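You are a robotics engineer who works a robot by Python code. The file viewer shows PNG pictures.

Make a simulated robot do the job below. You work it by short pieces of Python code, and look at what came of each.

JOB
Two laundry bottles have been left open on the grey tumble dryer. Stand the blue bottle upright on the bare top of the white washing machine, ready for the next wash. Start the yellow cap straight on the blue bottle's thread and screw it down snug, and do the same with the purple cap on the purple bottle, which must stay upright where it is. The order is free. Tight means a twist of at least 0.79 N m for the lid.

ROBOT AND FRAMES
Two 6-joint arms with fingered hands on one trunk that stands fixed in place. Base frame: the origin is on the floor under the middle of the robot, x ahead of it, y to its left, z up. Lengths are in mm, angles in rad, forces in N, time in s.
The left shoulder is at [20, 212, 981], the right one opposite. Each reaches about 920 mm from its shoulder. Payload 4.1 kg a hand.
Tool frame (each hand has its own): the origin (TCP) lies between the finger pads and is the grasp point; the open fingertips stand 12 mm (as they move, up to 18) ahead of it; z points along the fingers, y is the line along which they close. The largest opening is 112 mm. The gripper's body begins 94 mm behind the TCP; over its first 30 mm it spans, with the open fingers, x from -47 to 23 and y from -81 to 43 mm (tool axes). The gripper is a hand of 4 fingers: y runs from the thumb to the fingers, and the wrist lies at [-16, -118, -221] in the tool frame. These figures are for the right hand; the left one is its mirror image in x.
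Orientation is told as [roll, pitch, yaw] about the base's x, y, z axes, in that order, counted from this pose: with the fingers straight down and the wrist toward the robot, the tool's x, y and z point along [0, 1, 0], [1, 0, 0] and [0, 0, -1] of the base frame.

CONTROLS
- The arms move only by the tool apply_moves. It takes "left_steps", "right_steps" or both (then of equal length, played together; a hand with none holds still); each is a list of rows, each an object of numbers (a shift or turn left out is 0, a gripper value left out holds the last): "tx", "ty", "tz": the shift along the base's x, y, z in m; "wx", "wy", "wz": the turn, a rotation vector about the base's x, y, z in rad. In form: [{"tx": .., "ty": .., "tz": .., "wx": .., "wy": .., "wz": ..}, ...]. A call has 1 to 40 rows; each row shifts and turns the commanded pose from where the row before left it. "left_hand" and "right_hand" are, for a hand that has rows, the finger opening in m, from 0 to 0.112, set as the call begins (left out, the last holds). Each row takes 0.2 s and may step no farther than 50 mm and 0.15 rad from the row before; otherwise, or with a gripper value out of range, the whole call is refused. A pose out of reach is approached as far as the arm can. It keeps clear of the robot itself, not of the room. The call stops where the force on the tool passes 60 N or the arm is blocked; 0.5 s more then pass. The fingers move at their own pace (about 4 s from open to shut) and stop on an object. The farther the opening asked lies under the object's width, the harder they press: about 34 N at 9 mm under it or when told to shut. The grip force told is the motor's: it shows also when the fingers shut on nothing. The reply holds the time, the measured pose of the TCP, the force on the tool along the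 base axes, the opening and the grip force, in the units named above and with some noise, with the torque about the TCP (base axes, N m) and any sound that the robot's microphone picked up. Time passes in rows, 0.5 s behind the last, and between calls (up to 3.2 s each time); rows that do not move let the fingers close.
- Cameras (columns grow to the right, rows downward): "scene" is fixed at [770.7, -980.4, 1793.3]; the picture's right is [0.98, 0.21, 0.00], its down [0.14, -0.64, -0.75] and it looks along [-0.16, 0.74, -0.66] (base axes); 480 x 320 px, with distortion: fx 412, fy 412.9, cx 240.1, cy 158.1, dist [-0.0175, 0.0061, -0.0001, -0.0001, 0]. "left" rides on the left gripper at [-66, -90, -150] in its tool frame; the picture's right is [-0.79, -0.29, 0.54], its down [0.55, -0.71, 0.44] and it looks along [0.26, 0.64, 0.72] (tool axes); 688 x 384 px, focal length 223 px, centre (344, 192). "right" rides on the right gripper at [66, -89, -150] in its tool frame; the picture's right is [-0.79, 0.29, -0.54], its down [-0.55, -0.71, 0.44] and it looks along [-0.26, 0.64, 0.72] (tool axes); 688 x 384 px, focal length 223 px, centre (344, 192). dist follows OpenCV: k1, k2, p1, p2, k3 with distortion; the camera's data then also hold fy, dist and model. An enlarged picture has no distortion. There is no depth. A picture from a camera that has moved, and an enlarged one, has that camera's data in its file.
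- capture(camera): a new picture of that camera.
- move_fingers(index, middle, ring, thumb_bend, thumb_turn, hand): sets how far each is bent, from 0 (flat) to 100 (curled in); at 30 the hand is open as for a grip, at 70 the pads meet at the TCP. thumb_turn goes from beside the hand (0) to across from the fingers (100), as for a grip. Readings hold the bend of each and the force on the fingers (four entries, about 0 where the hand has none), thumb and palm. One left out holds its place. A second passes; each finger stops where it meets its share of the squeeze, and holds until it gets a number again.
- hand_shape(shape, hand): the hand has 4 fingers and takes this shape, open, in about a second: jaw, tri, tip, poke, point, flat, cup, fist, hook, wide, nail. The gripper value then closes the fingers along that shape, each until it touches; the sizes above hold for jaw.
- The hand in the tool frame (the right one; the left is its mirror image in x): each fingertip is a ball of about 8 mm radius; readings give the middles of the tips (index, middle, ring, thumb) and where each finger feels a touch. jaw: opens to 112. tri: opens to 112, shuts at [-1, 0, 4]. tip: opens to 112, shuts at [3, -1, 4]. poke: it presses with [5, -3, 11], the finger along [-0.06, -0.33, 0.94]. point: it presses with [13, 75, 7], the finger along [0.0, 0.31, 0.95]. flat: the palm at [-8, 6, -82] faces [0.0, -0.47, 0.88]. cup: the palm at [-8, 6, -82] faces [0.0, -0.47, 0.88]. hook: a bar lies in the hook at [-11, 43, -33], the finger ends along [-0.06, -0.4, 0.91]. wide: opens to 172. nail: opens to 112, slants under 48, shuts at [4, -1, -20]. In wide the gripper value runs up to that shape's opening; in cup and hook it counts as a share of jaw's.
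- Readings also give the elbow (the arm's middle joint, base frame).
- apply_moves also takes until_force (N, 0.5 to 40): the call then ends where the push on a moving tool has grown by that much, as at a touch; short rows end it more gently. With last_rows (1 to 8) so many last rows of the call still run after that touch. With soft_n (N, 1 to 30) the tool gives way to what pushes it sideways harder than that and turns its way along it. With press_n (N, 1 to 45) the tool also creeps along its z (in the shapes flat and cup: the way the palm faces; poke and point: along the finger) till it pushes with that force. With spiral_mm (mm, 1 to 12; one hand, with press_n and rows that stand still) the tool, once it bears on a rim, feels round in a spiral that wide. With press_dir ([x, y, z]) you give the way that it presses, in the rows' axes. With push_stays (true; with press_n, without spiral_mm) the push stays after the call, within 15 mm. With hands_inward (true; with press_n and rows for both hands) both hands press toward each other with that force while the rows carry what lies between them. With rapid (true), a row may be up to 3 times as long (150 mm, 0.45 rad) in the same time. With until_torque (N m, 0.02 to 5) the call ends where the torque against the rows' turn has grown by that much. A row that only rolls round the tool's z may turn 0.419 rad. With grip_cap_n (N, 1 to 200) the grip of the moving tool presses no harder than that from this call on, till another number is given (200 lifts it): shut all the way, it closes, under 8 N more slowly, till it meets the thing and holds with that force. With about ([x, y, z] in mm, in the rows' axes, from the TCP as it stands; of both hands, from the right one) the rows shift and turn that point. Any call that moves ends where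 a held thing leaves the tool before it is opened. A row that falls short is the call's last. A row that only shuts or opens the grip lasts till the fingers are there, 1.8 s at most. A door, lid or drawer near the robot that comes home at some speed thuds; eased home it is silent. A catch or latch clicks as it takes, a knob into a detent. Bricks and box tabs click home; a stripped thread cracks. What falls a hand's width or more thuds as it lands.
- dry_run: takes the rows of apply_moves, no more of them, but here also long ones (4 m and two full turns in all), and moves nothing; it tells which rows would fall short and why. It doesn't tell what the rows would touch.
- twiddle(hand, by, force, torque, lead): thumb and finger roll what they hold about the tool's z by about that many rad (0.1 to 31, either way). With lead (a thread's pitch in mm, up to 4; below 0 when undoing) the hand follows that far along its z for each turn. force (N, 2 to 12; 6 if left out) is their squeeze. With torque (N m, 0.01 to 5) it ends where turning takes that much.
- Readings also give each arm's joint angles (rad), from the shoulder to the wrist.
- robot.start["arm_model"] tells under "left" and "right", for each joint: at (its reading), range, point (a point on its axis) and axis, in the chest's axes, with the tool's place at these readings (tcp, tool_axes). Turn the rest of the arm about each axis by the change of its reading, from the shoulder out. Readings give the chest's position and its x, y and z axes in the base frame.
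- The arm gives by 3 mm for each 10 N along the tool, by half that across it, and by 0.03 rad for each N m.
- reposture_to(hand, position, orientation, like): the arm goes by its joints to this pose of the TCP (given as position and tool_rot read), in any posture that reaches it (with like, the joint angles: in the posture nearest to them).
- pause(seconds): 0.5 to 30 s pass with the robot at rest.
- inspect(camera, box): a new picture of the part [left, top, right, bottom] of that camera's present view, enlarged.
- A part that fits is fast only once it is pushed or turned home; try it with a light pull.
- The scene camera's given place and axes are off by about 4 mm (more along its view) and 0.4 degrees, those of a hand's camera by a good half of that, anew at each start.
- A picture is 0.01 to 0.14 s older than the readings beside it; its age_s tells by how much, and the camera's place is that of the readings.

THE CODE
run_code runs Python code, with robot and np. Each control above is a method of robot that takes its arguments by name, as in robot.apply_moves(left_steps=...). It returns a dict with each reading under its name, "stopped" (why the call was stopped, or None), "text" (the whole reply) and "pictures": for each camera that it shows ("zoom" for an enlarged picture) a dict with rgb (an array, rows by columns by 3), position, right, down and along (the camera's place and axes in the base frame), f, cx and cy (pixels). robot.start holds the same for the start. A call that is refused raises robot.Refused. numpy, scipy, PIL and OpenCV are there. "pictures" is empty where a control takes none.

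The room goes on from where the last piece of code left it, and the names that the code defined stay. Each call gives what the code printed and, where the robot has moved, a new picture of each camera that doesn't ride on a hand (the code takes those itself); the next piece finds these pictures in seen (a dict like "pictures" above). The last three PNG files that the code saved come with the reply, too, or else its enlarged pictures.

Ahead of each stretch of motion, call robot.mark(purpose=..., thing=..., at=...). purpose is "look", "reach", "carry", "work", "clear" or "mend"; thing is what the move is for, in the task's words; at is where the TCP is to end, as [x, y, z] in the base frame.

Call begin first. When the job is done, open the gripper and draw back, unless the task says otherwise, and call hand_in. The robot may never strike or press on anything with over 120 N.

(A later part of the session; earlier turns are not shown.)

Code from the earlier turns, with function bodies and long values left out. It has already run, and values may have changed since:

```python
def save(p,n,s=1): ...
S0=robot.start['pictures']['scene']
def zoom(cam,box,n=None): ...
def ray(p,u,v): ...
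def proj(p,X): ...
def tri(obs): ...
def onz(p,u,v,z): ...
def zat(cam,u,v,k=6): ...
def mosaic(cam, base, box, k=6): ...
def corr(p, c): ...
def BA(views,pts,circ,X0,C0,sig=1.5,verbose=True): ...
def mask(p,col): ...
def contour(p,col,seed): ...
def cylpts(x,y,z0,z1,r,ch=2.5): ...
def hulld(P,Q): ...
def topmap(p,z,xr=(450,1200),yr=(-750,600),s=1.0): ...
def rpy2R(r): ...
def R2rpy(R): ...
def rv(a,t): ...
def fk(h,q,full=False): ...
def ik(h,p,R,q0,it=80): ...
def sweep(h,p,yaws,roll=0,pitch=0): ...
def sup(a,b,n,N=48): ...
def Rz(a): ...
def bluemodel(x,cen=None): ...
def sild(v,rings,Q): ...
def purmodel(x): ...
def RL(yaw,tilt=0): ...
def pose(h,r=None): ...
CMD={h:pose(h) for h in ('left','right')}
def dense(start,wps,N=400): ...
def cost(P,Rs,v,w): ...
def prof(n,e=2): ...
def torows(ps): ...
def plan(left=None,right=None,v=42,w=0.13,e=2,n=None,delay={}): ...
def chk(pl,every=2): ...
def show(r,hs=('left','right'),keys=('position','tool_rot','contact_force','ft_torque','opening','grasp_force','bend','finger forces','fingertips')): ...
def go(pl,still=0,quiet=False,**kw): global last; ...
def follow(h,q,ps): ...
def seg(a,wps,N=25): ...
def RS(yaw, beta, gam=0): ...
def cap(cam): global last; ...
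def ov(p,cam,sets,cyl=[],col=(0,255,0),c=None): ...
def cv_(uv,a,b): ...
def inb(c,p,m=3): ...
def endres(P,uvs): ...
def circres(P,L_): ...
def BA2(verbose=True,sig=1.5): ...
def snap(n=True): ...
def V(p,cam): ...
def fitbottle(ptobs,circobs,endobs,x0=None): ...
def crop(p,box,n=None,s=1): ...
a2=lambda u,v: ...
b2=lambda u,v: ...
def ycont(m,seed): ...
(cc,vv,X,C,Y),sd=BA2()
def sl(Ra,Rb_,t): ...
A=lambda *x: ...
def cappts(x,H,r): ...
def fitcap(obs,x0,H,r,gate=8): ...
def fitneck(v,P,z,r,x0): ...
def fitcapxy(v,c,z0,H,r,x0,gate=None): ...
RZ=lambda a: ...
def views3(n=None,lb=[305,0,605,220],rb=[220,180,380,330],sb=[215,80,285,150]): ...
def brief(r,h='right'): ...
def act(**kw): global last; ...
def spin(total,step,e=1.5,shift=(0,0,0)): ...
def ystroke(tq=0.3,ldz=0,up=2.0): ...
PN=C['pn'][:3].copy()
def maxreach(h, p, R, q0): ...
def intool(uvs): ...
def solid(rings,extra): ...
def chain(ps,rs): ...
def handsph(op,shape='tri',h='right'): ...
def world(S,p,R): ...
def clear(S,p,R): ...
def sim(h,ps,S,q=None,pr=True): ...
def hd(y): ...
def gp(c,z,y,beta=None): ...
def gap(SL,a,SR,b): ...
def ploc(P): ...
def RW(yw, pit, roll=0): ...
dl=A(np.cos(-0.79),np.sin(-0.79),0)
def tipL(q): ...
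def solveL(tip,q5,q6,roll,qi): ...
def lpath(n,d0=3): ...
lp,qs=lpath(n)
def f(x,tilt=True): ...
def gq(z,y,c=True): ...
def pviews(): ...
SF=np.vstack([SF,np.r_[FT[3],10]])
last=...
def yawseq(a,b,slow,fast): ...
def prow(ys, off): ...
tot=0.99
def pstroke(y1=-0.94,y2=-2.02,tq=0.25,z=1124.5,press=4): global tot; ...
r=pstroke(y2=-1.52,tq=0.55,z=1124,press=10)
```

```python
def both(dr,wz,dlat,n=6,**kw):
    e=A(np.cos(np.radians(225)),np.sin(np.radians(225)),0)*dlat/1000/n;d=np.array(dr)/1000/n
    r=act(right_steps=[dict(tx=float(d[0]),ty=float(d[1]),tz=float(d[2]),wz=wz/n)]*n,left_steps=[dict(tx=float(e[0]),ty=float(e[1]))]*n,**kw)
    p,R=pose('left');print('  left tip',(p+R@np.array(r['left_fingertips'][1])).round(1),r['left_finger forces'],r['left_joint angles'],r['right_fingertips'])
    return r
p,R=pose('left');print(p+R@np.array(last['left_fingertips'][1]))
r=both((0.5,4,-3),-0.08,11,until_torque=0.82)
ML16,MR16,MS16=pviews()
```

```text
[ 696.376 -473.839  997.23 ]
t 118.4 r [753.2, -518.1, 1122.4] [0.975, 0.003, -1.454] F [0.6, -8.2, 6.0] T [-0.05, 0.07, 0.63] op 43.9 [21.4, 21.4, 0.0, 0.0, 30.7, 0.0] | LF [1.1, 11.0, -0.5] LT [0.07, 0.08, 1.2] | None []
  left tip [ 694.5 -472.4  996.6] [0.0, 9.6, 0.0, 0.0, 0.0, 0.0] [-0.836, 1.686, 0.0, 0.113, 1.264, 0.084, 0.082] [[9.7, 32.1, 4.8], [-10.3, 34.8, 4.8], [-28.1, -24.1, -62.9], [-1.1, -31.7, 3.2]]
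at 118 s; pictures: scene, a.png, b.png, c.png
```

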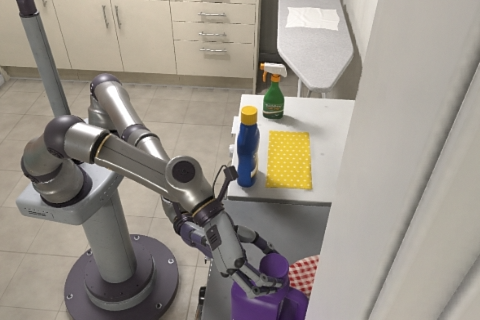

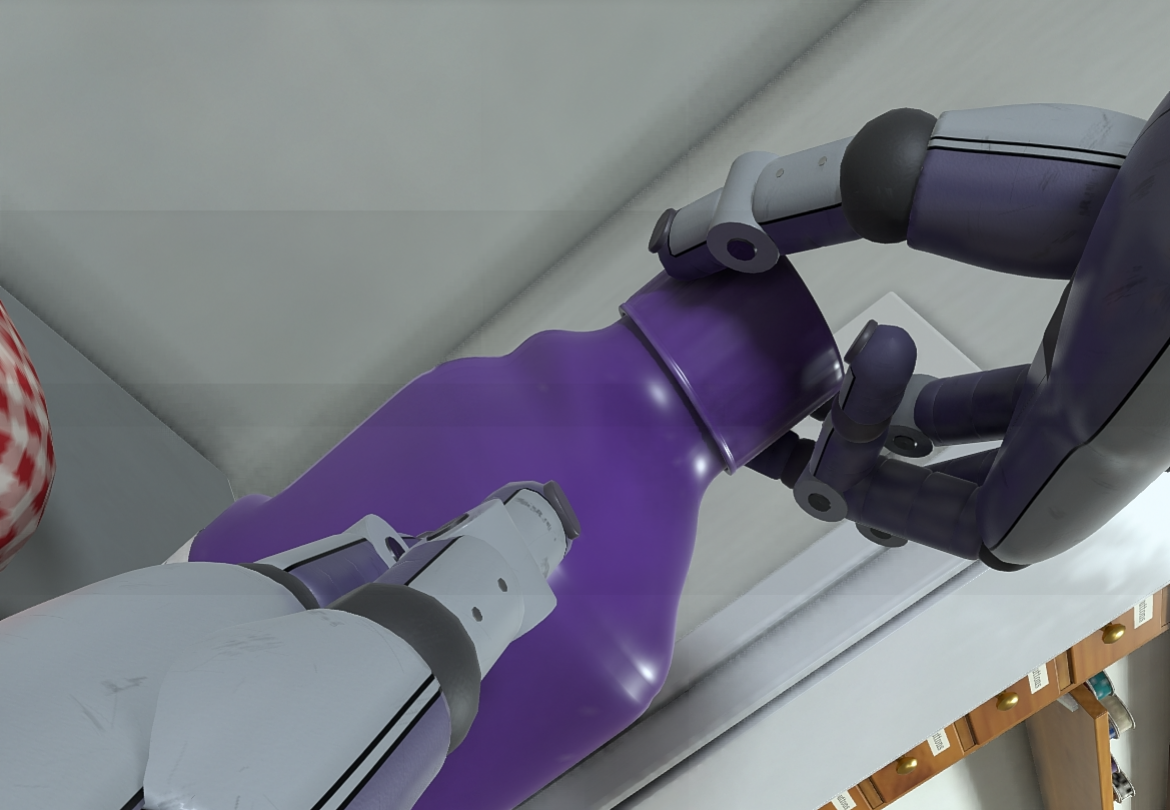

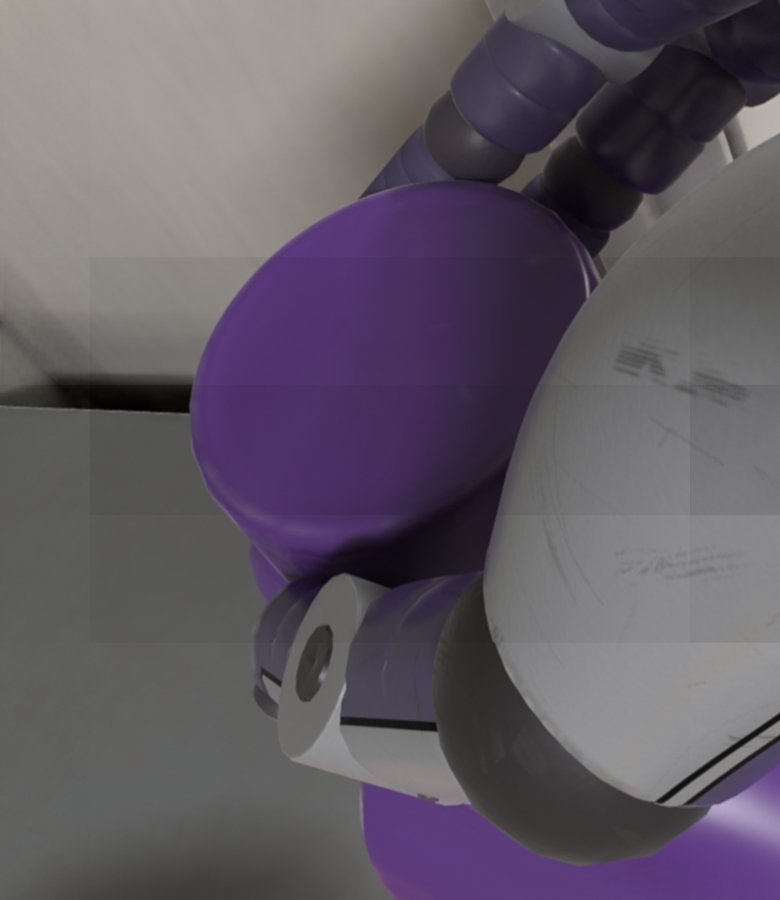

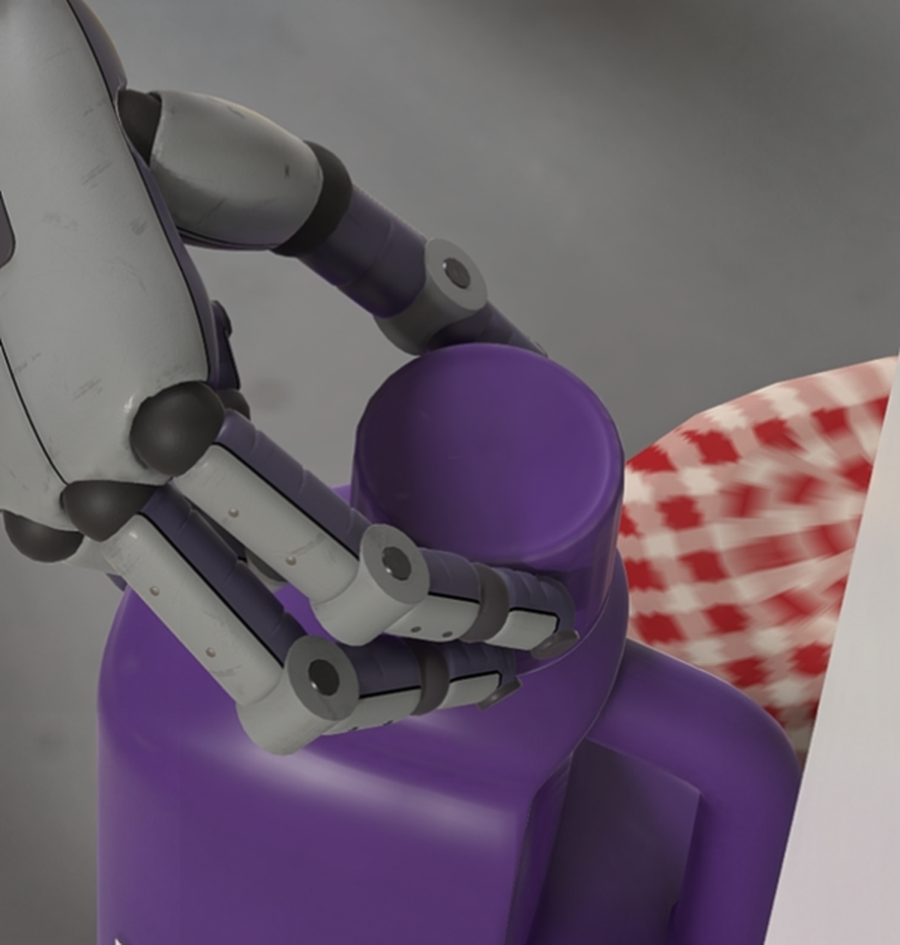

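```python
r=both((0,-0.5,-7),-0.05,5,n=5,until_torque=0.42)
ML17,MR17,MS17=pviews()
```

```text
t 119.8 r [751.4, -519.9, 1120.8] [0.979, -0.003, -1.494] F [-0.4, -10.4, 11.7] T [-0.18, 0.05, 0.72] op 45.3 [23.2, 21.2, 0.0, 0.0, 29.5, 0.0] | LF [4.3, 12.5, -0.9] LT [0.1, 0.13, 1.47] | None []
  left tip [ 693.3 -474.4  996.2] [0.0, 11.9, 0.0, 0.0, 0.0, 0.0] [-0.841, 1.688, 0.0, 0.113, 1.25, 0.066, 0.096] [[8.7, 32.5, 5.7], [-10.3, 34.8, 4.8], [-28.1, -24.1, -62.9], [0.0, -30.3, 2.7]]
at 120 s; pictures: scene, a.png, b.png, c.png
```

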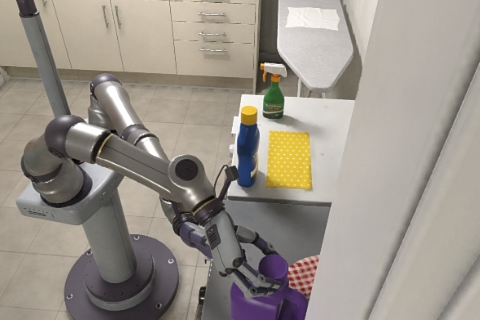

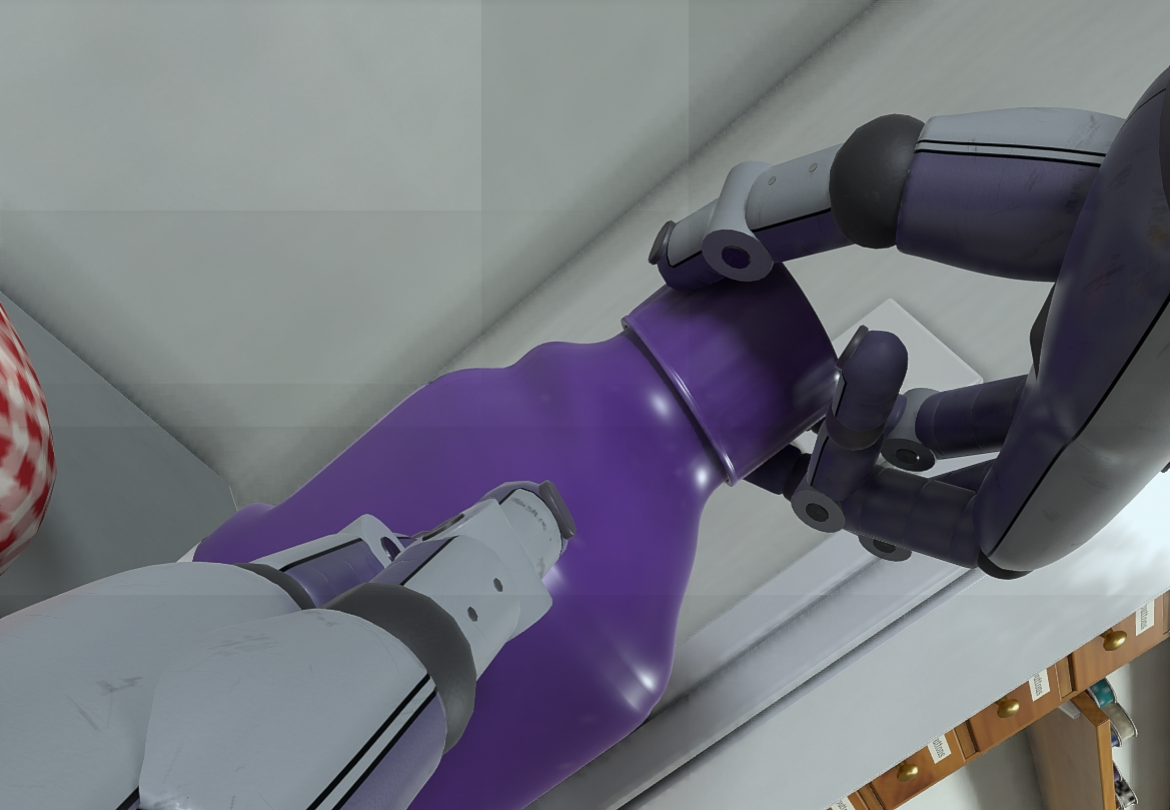

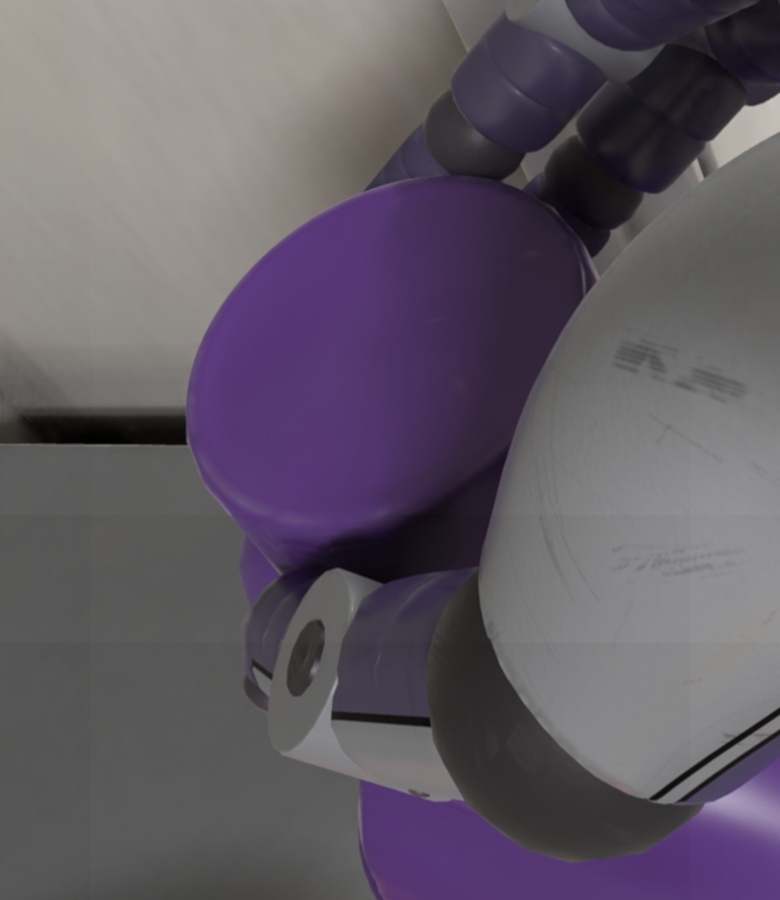

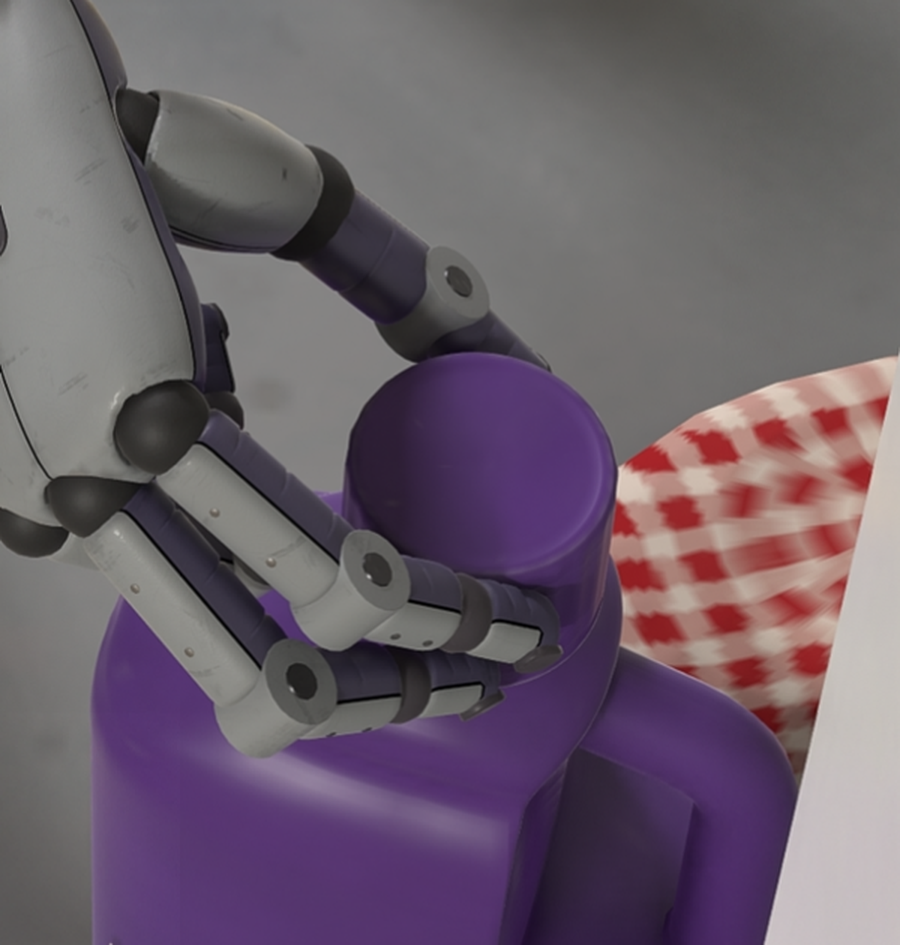

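```python
r=act(right_steps=[dict(tz=-0.001,wz=-0.02)]*7)
p,R=pose('left');print('  left tip',(p+R@np.array(r['left_fingertips'][1])).round(1),r['left_finger forces'],r['right_fingertips'])
ML18,MR18,MS18=pviews()
```

```text
t 121.5 r [750.8, -519.3, 1120.1] [0.989, -0.006, -1.631] F [-1.4, -10.7, 22.8] T [-0.12, 0.12, 1.03] op 47.5 [25.5, 21.8, 0.0, 0.0, 31.7, 0.0] | LF [5.9, 14.1, -1.4] LT [0.13, 0.12, 1.52] | None []
  left tip [ 691.  -474.3  996.4] [0.1, 12.8, 0.0, 0.0, 0.0, 0.0] [[8.1, 34.4, 5.1], [-11.0, 37.3, 5.7], [-28.1, -24.1, -62.9], [-1.2, -29.4, 2.3]]
at 121 s; pictures: scene, a.png, b.png, c.png
```

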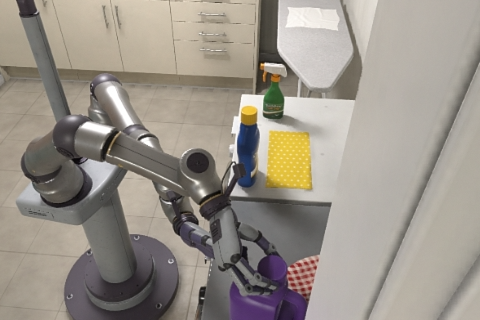

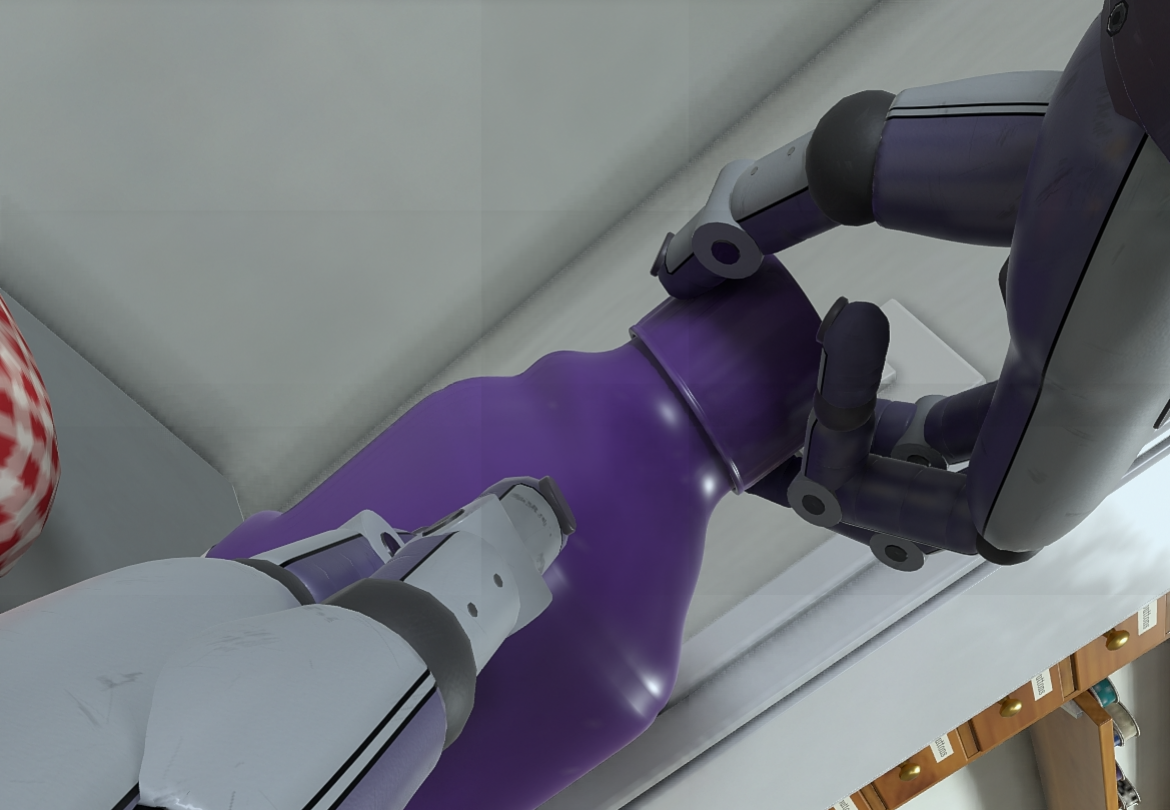

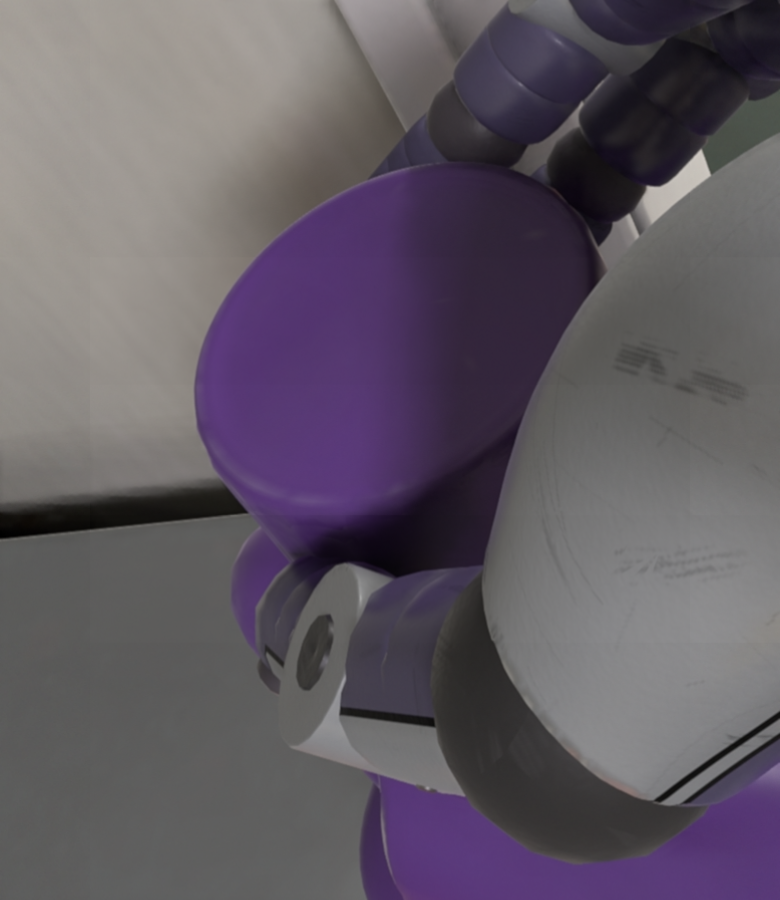

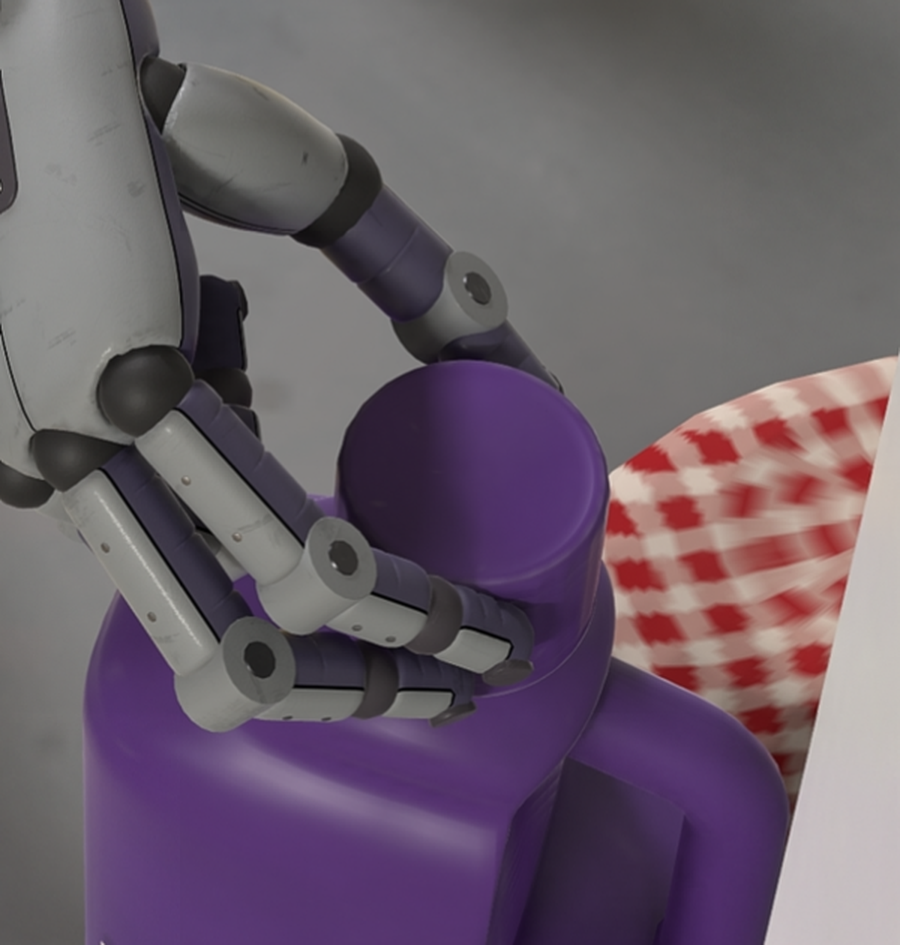

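```python
robot.mark(purpose='clear',thing='purple cap and purple bottle',at=[752,-521,1121])
r=both((-1.5,-3,15),0.19,-18,n=7)
ML19,MR19,MS19=pviews()
```

```text
t 123.3 r [752.9, -520.5, 1120.1] [0.976, 0.0, -1.463] F [0.0, -5.3, 3.2] T [-0.13, 0.09, 0.17] op 46.5 [19.7, 18.9, 0.0, 0.0, 32.1, 0.1] | LF [-0.4, 4.9, 0.3] LT [0.02, 0.0, 0.51] | None []
  left tip [ 687.6 -481.9  997.2] [0.0, 4.2, 0.0, 0.0, 0.0, 0.0] [-0.803, 1.674, 0.0, 0.127, 1.382, 0.141, -0.047] [[9.2, 34.3, 4.9], [-12.2, 35.7, 4.5], [-28.1, -24.1, -62.9], [-0.2, -30.0, 2.0]]
at 123 s; pictures: scene, a.png, b.png, c.png
```

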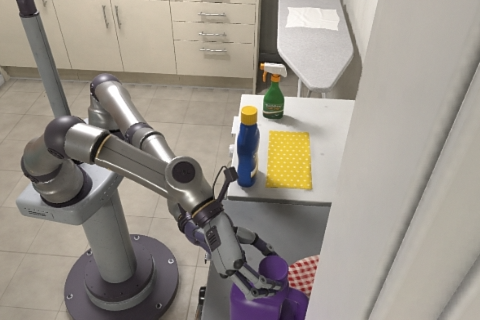

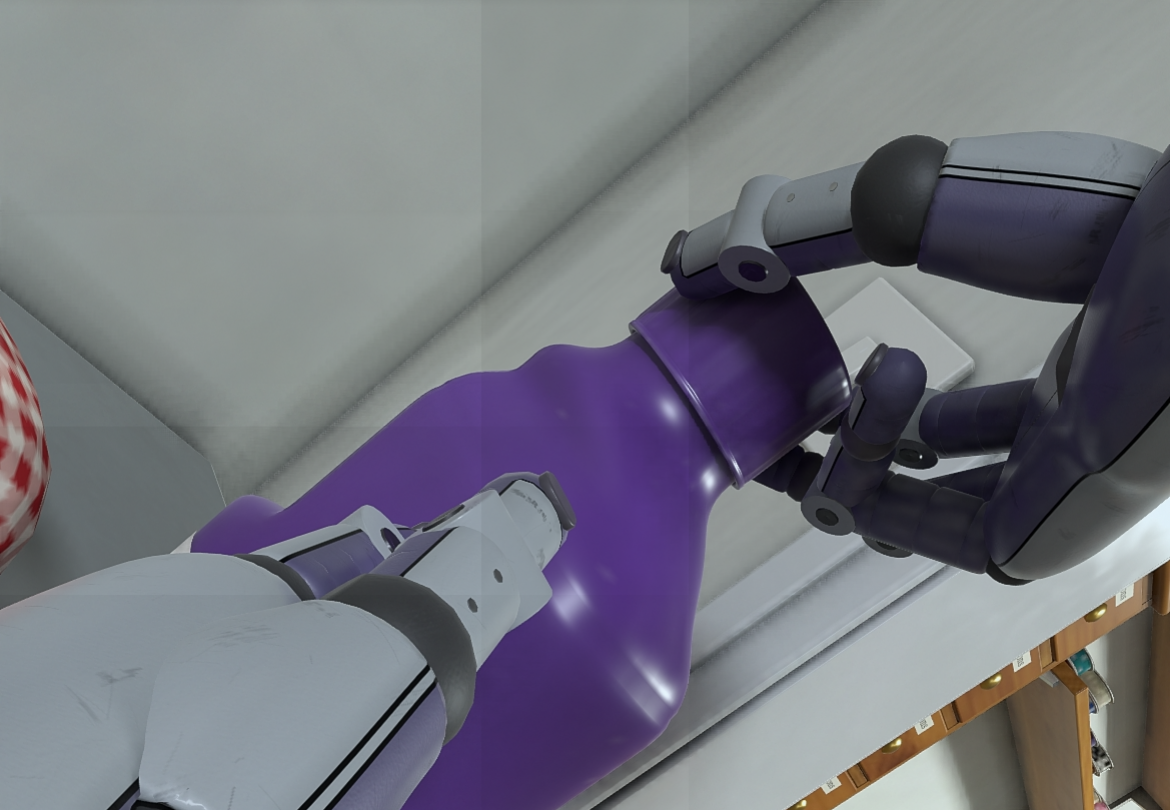

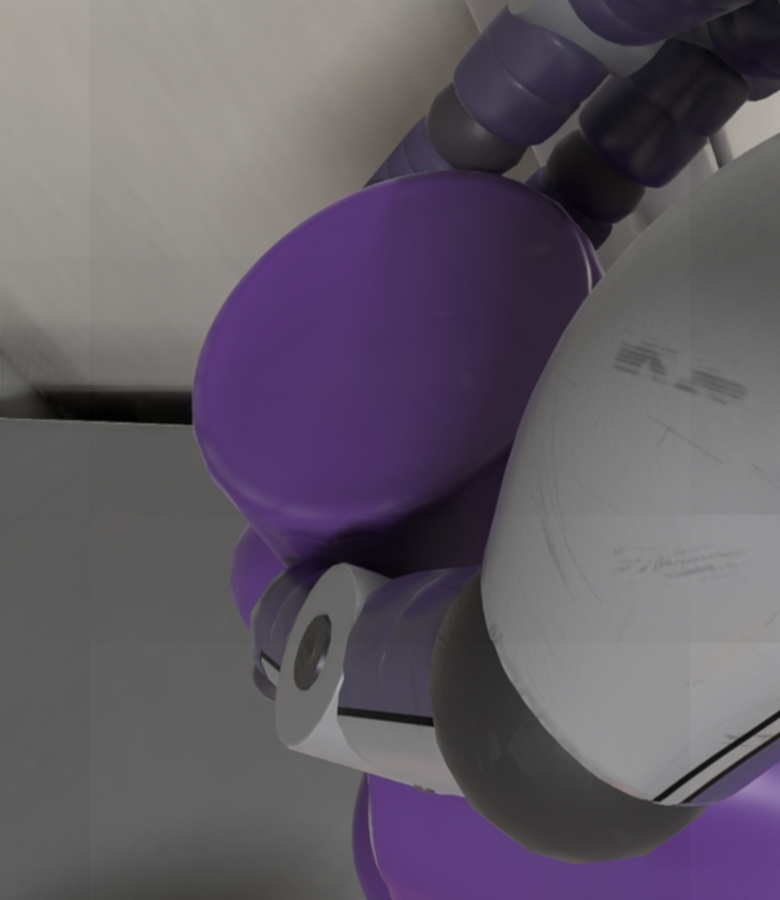

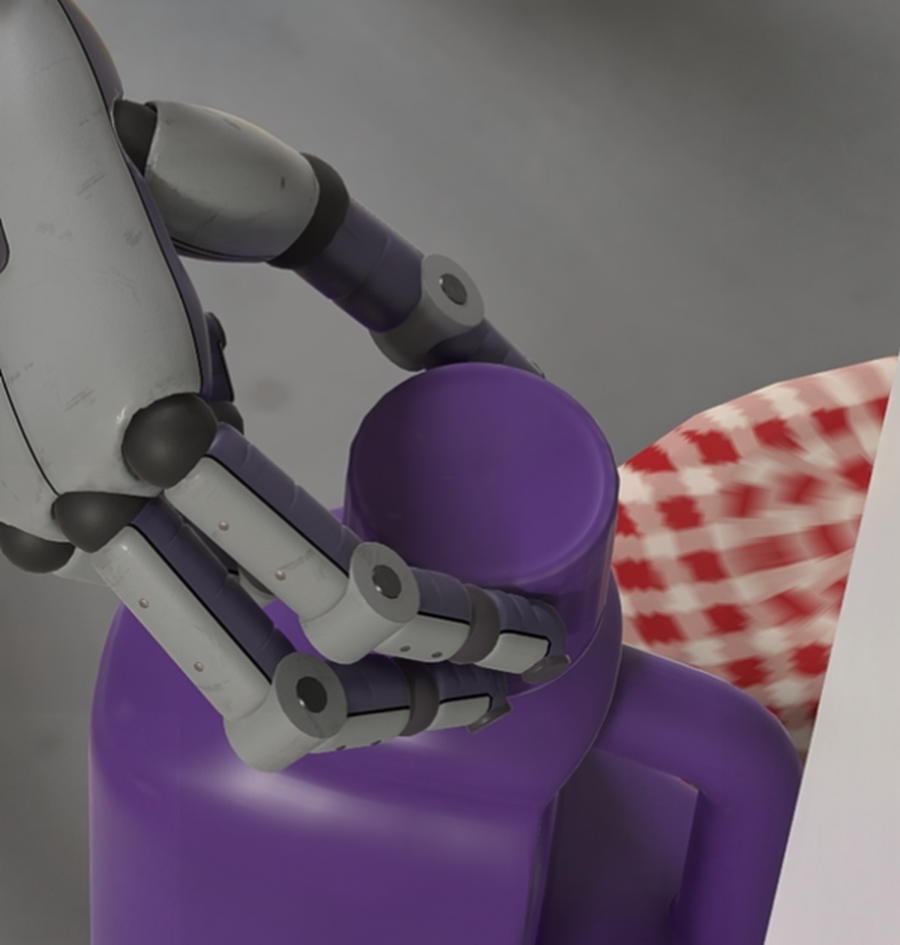

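```python
CMD['left']=pose('left');CMD['right']=pose('right')
pl=plan(left=[(CMD['left'][0]-dl*60,CMD['left'][1]),(A(470,-350,1012),RL(-0.12,0.05))],v=28)
sim('left',pl['left'],SF)
plr=plan(right=[(CMD['right'][0]+[-35,3,45],CMD['right'][1]),(A(640,-480,1215),RS(-1.4,0.7))],v=28)
sim('right',plr['right'],handsph(82))
t1=robot.dry_run(left_steps=torows(pl['left']))['text'];t2=robot.dry_run(right_steps=torows(plr['right']))['text'];print(t1,t2)
if t1.startswith('every') and t2.startswith('every'):
    robot.mark(purpose='clear',thing='purple cap and purple bottle',at=[640,-480,1215])
    rl=torows(pl['left'])
    r=act(left_steps=rl,right_steps=[{}]*len(rl),right_hand=0.084,left_hand=0.112)
    if r['right_opening']>70 and r['stopped'] is None:
        r=act(right_steps=torows(plr['right']),right_hand=0.1)
    show(r)
    L,R=snap()
    MSf=mosaic('scene',S0,[195,50,345,320],k=4.5);save(MSf,'c.png')
```

```text
l 0 [ 577. -491. 1006.] [-0.8   1.67  0.13  1.38  0.14 -0.05] dq 0.00 err 0.0 [188, 3, 104]
l 1 [ 571. -485. 1007.] [-0.73  1.58  0.37  2.09  0.24 -0.79] dq 0.74 err 0.0 [186, 10, 108]
l 2 [ 558. -470. 1007.] [-0.7   1.46  0.71  2.49  0.41 -1.23] dq 0.44 err 0.0 [180, 29, 109]
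l 3 [ 542. -451. 1007.] [-0.69  1.37  0.94  2.6   0.52 -1.37] dq 0.23 err 0.0 [173, 52, 111]
l 4 [ 528. -432. 1008.] [-0.67  1.29  1.11  2.64  0.6  -1.43] dq 0.17 err 0.1 [168, 75, 113]
l 5 [ 514. -413. 1009.] [-0.66  1.22  1.26  2.65  0.67 -1.47] dq 0.14 err 0.1 [163, 97, 115]
l 6 [ 500. -394. 1010.] [-0.65  1.16  1.38  2.64  0.72 -1.49] dq 0.12 err 0.1 [160, 119, 117]
l 7 [ 486. -374. 1011.] [-0.63  1.11  1.49  2.63  0.75 -1.51] dq 0.11 err 0.1 [158, 142, 119]
l 8 [ 475. -357. 1012.] [-0.62  1.06  1.58  2.61  0.78 -1.52] dq 0.09 err 0.0 [158, 160, 121]
l 9 [ 470. -350. 1012.] [-0.61  1.04  1.61  2.6   0.79 -1.52] dq 0.03 err 0.0 [158, 168, 121]
r 0 [ 753. -520. 1120.] [ 0.21  0.61  1.21 -1.52  0.51  2.55] dq 0.00 err 0.0 [361, 12, 251]
r 1 [ 748. -520. 1127.] [ 0.2   0.59  1.23 -1.53  0.51  2.55] dq 0.02 err 0.0 [363, 13, 257]
r 2 [ 734. -517. 1142.] [ 0.19  0.55  1.26 -1.47  0.53  2.49] dq 0.06 err 0.1 [368, 13, 272]
r 3 [ 717. -512. 1158.] [ 0.16  0.5   1.28 -1.38  0.58  2.39] dq 0.11 err 0.0 [375, 23, 289]
r 4 [ 699. -506. 1173.] [ 0.12  0.46  1.28 -1.28  0.63  2.26] dq 0.13 err 0.0 [382, 37, 304]
r 5 [ 681. -499. 1187.] [ 0.09  0.42  1.26 -1.19  0.71  2.13] dq 0.13 err 0.0 [390, 55, 318]
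r 6 [ 662. -490. 1200.] [ 0.05  0.39  1.23 -1.11  0.8   2.  ] dq 0.12 err 0.0 [398, 75, 332]
r 7 [ 647. -483. 1211.] [ 0.01  0.37  1.2  -1.05  0.89  1.9 ] dq 0.10 err 0.0 [406, 91, 343]
r 8 [ 640. -480. 1215.] [ 0.    0.37  1.18 -1.03  0.93  1.86] dq 0.04 err 0.0 [407, 98, 347]
left hand would fall short: row 1 (row 1: the arm is stretched; short by 6.0 mm and 0.0 rad; another posture of the arm reaches the last pose)
left fingertips at the last pose, as now bent (base frame): [[578.0, -338.0, 1029.0], [579.0, -351.0, 1000.0], [580.0, -336.0, 973.0], [536.0, -310.0, 1058.0]] every row is in reach
right fingertips at the last pose, as now bent (base frame): [[655.0, -510.0, 1215.0], [641.0, -514.0, 1202.0], [575.0, -465.0, 1244.0], [636.0, -448.0, 1212.0]]
at 123 s; pictures: scene
```

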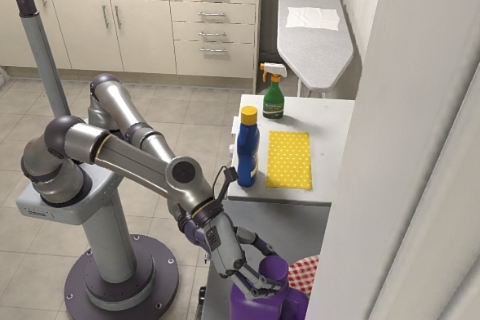

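```python
import re,ast
t=robot.dry_run(left_steps=[{}])['text'];W=np.array(ast.literal_eval(t.split('(base frame): ')[1].split('\n')[0]));F=np.array(last['left_fingertips'])
Rc=rpy2R([-1.597,-0.02,-0.087]);pc_=(W-F@Rc.T).mean(0);print(t,pc_,(W-F@Rc.T-pc_).round(1))
CMD['left']=(pc_,Rc)
pl={'left':[CMD['left'],(A(570.5,-487,1008),rpy2R([-1.535,0.015,-0.11])),(A(568,-476,1011),rpy2R([-1.48,0.055,-0.125])),(A(563,-457,1014),rpy2R([-1.44,0.09,-0.135])),lp[11],lp[10],lp[9],(lp[9][0]*.35+lp[8][0]*.65,lp[8][1]),lp[8]]}
sim('left',pl['left'],SF)
rl=torows(pl['left']);t1=robot.dry_run(left_steps=rl)['text'];print(t1)
if t1.startswith('every'):
    robot.mark(purpose='clear',thing='purple cap and purple bottle',at=[640,-480,1215])
    r=act(left_steps=rl,right_steps=[{}]*len(rl),right_hand=0.084,left_hand=0.112)
    if r['right_opening']>70 and r['stopped'] is None:
        r=act(right_steps=torows(plr['right']),right_hand=0.1)
    show(r)
    L,R=snap()
    MSf=mosaic('scene',S0,[195,50,345,320],k=4.5);save(MSf,'c.png')
```

```text
every row is in reach
left fingertips at the last pose, as now bent (base frame): [[683.0, -469.0, 1023.0], [686.0, -484.0, 996.0], [686.0, -471.0, 967.0], [639.0, -443.0, 1050.0]] [ 574.388 -488.282 1005.074] [[-0.6  0.8 -0.2]
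 [ 0.9  0.1 -0. ]
 [-0.  -0.3 -0.2]
 [-0.3 -0.5  0.4]]
l 0 [ 574. -488. 1005.] [-0.8   1.67  0.13  1.38  0.14 -0.05] dq 0.00 err 0.0 [178, 1, 99]
l 1 [ 570. -487. 1008.] [-0.81  1.6   0.23  1.14  0.2   0.18] dq 0.24 err 0.0 [174, 1, 113]
l 2 [ 568. -476. 1011.] [-0.81  1.51  0.38  1.09  0.2   0.22] dq 0.16 err 0.0 [163, 9, 115]
l 3 [ 563. -457. 1014.] [-0.79  1.39  0.56  1.17  0.21  0.12] dq 0.18 err 0.0 [149, 27, 115]
l 4 [ 555. -433. 1016.] [-0.76  1.29  0.74  1.28  0.22 -0.02] dq 0.18 err 0.0 [134, 51, 115]
l 5 [ 545. -406. 1015.] [-0.69  1.21  0.91  1.69  0.32 -0.48] dq 0.46 err 0.0 [114, 76, 115]
l 6 [ 533. -378. 1014.] [-0.63  1.14  1.11  1.99  0.41 -0.82] dq 0.35 err 0.0 [103, 107, 115]
l 7 [ 525. -359. 1014.] [-0.59  1.09  1.23  2.11  0.49 -0.98] dq 0.16 err 0.0 [98, 127, 115]
l 8 [ 521. -348. 1013.] [-0.58  1.07  1.29  2.14  0.52 -1.03] dq 0.06 err 0.0 [96, 138, 115]
every row is in reach
left fingertips at the last pose, as now bent (base frame): [[632.0, -342.0, 1025.0], [631.0, -353.0, 995.0], [631.0, -336.0, 969.0], [593.0, -316.0, 1059.0]]
t 126.2 r [751.2, -522.0, 1121.0] [0.97, -0.001, -1.459] F [0.5, -0.1, -0.5] T [0.0, -0.01, 0.0] op 82.0 [0.0, 0.0, 0.0, 0.0, 0.0, 0.0] | LF [0.1, 0.8, 0.4] LT [-0.03, -0.01, 0.02] | None []
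t 128.2 r [639.3, -478.5, 1212.7] [0.701, 0.009, -1.401] F [0.2, 0.5, 0.0] T [-0.01, -0.03, 0.02] op 97.0 [0.0, 0.1, 0.1, 0.1, 0.0, 0.1] | LF [-0.8, 0.2, 0.4] LT [0.0, -0.01, 0.02] | None []
t 128.2 stopped: None
left {'position': [521.1, -351.3, 1014.4], 'tool_rot': [-1.461, 0.075, -0.154], 'contact_force': [-0.8, 0.2, 0.4], 'ft_torque': [0.0, -0.01, 0.02], 'opening': 0.0, 'grasp_force': 0.2, 'bend': [0.0, 0.0, 0.0, 70.0, 0.0], 'finger forces': [0.1, 0.1, 0.1, 0.0, 0.0, 0.0], 'fingertips': [[-16.7, 107.5, -27.5], [11.0, 117.3, -22.7], [39.3, 108.9, -28.3], [-44.6, 61.6, -50.1]]}
right {'position': [639.3, -478.5, 1212.7], 'tool_rot': [0.701, 0.009, -1.401], 'contact_force': [0.2, 0.5, 0.0], 'ft_torque': [-0.01, -0.03, 0.02], 'opening': 97.0, 'grasp_force': 0.1, 'bend': [34.0, 35.0, 94.0, 36.0, 98.0], 'finger forces': [0.0, 0.1, 0.1, 0.1, 0.0, 0.1], 'fingertips': [[11.2, 57.9, 4.0], [-12.0, 56.8, 4.0], [-27.9, -21.3, -45.2], [-0.6, -58.6, 3.2]]}
  > right joints allow a turn about the tool's z of: [0.349, -0.873]
at 128 s; pictures: scene, l.png, r.png, c.png
```

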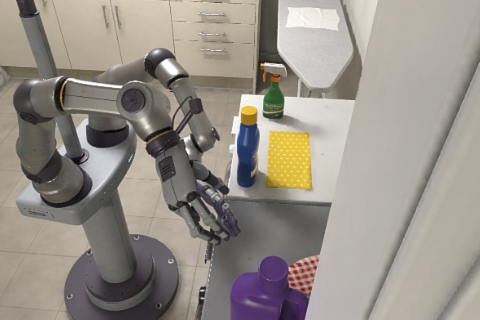

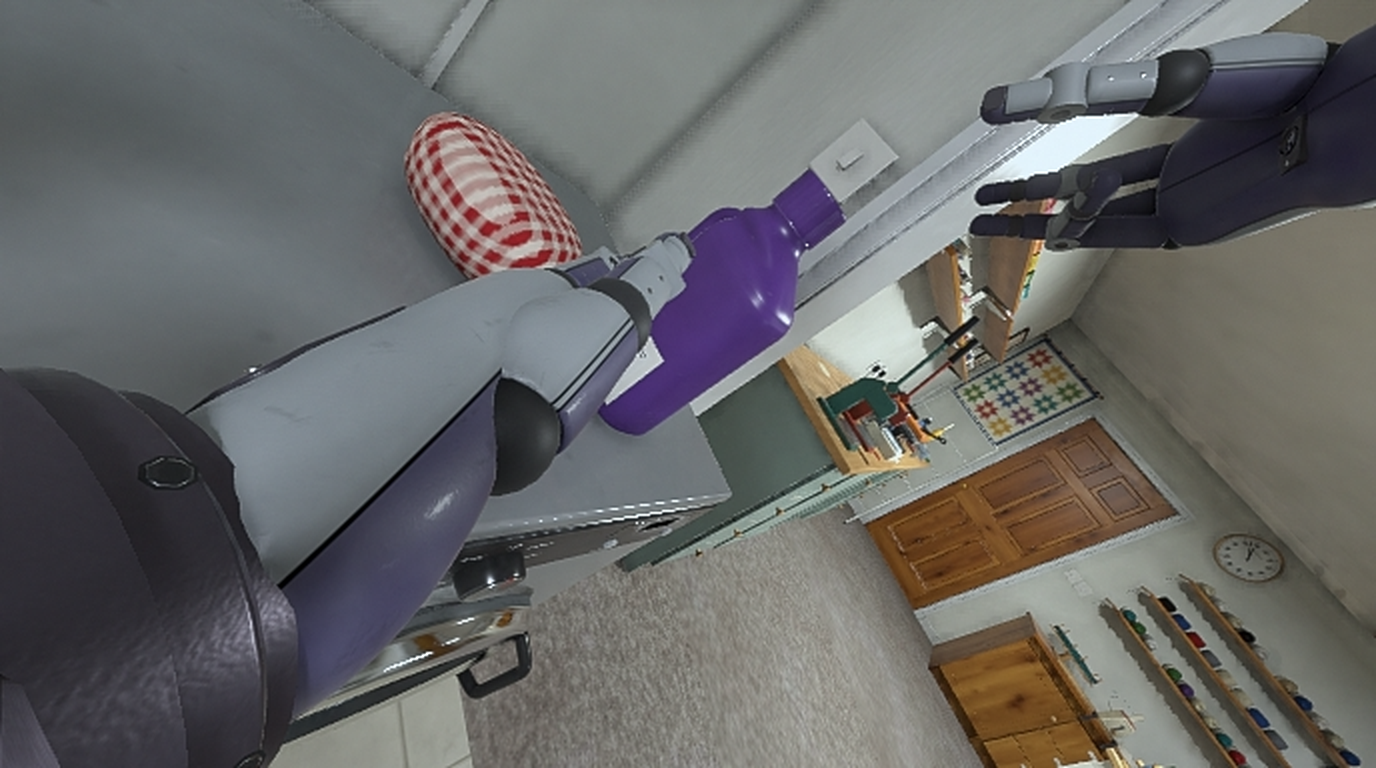

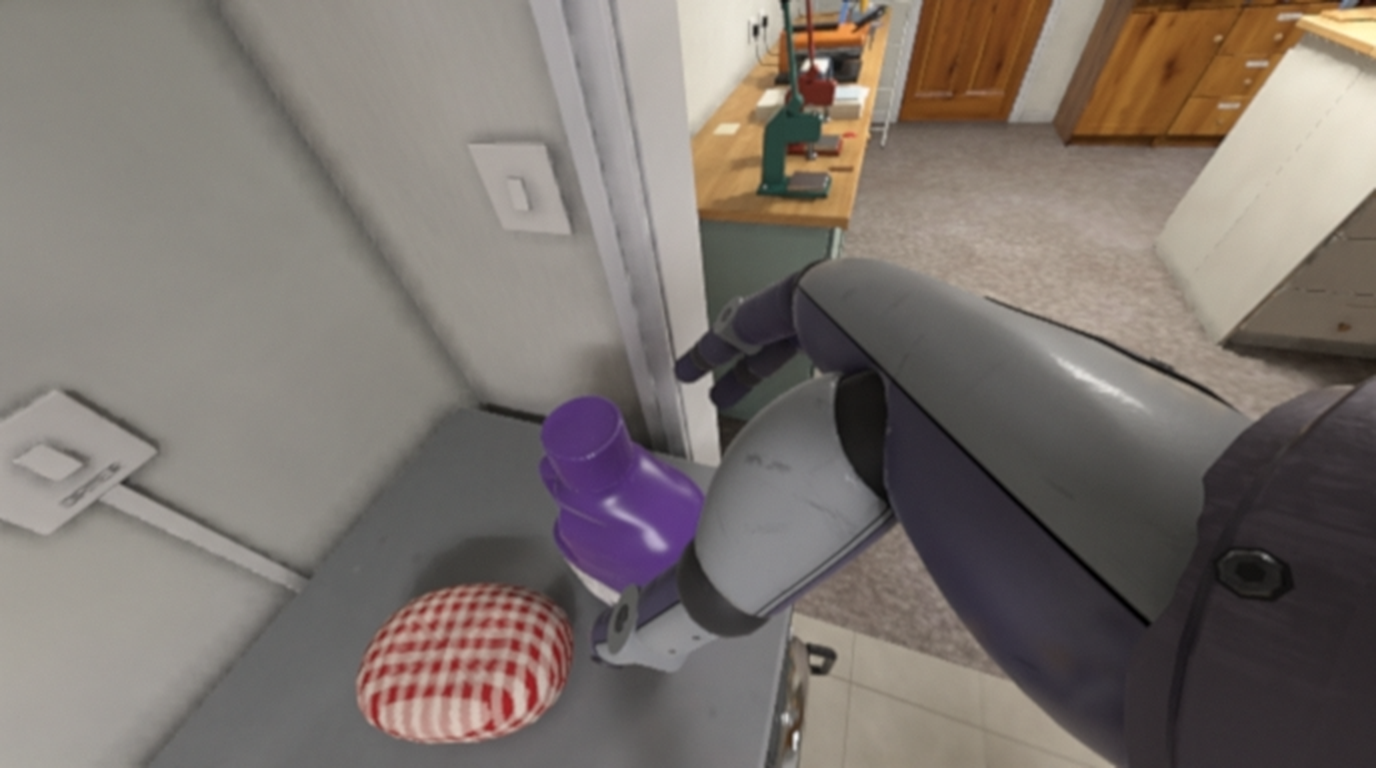

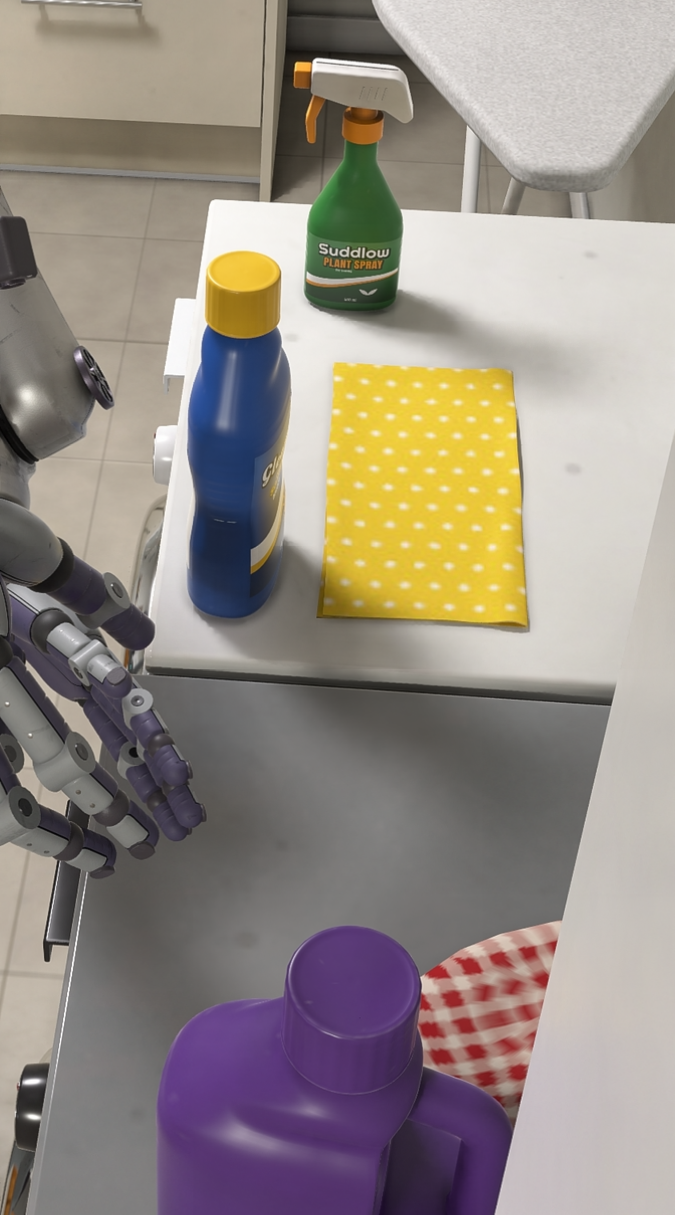

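```python
vs=V(MSf,'scene');vr=V(R,'right');vl=V(L,'left')
print('purple cap top',tri([(vs,352,981),(vr,581/2,429/2)]),'neck at start',PN)
print('yellow cap',fitcapxy(vs,ycont(MSf,(243,290)),1080,36.3,24.1,[603,0]))
print('blue foot',[onz(vs,*uv,850).round() for uv in ((190,596),(230,616),(272,596))],'cloth edge',onz(vs,320,596,851).round(),'front edge',onz(vs,153,596,850).round())
a=onz(vl,663/2,361/2,943.7);print('label corner',a,'turn deg',np.degrees(np.arctan2(a[1]+525,a[0]-751)-np.arctan2(X['pl_TR'][1]-PN[1],X['pl_TR'][0]-PN[0])))
save(zat('left',400,110,5),'a.png');save(zat('scene',249,125,6),'b.png',2)
```

```text
purple cap top (array([ 750.252, -526.007, 1132.811]), [0.2, 0.2]) neck at start [ 755.157 -517.869 1102.342]
yellow cap (array([599.849,   0.919]), np.float64(0.54))
blue foot [array([575., -34., 850.]), array([608., -48., 850.]), array([634., -21., 850.])] cloth edge [668. -14. 851.] front edge [549. -41. 850.]
label corner [ 685.86  -485.423  943.7  ] turn deg -7.631611344339335
at 128 s; pictures: a.png, b.png
```

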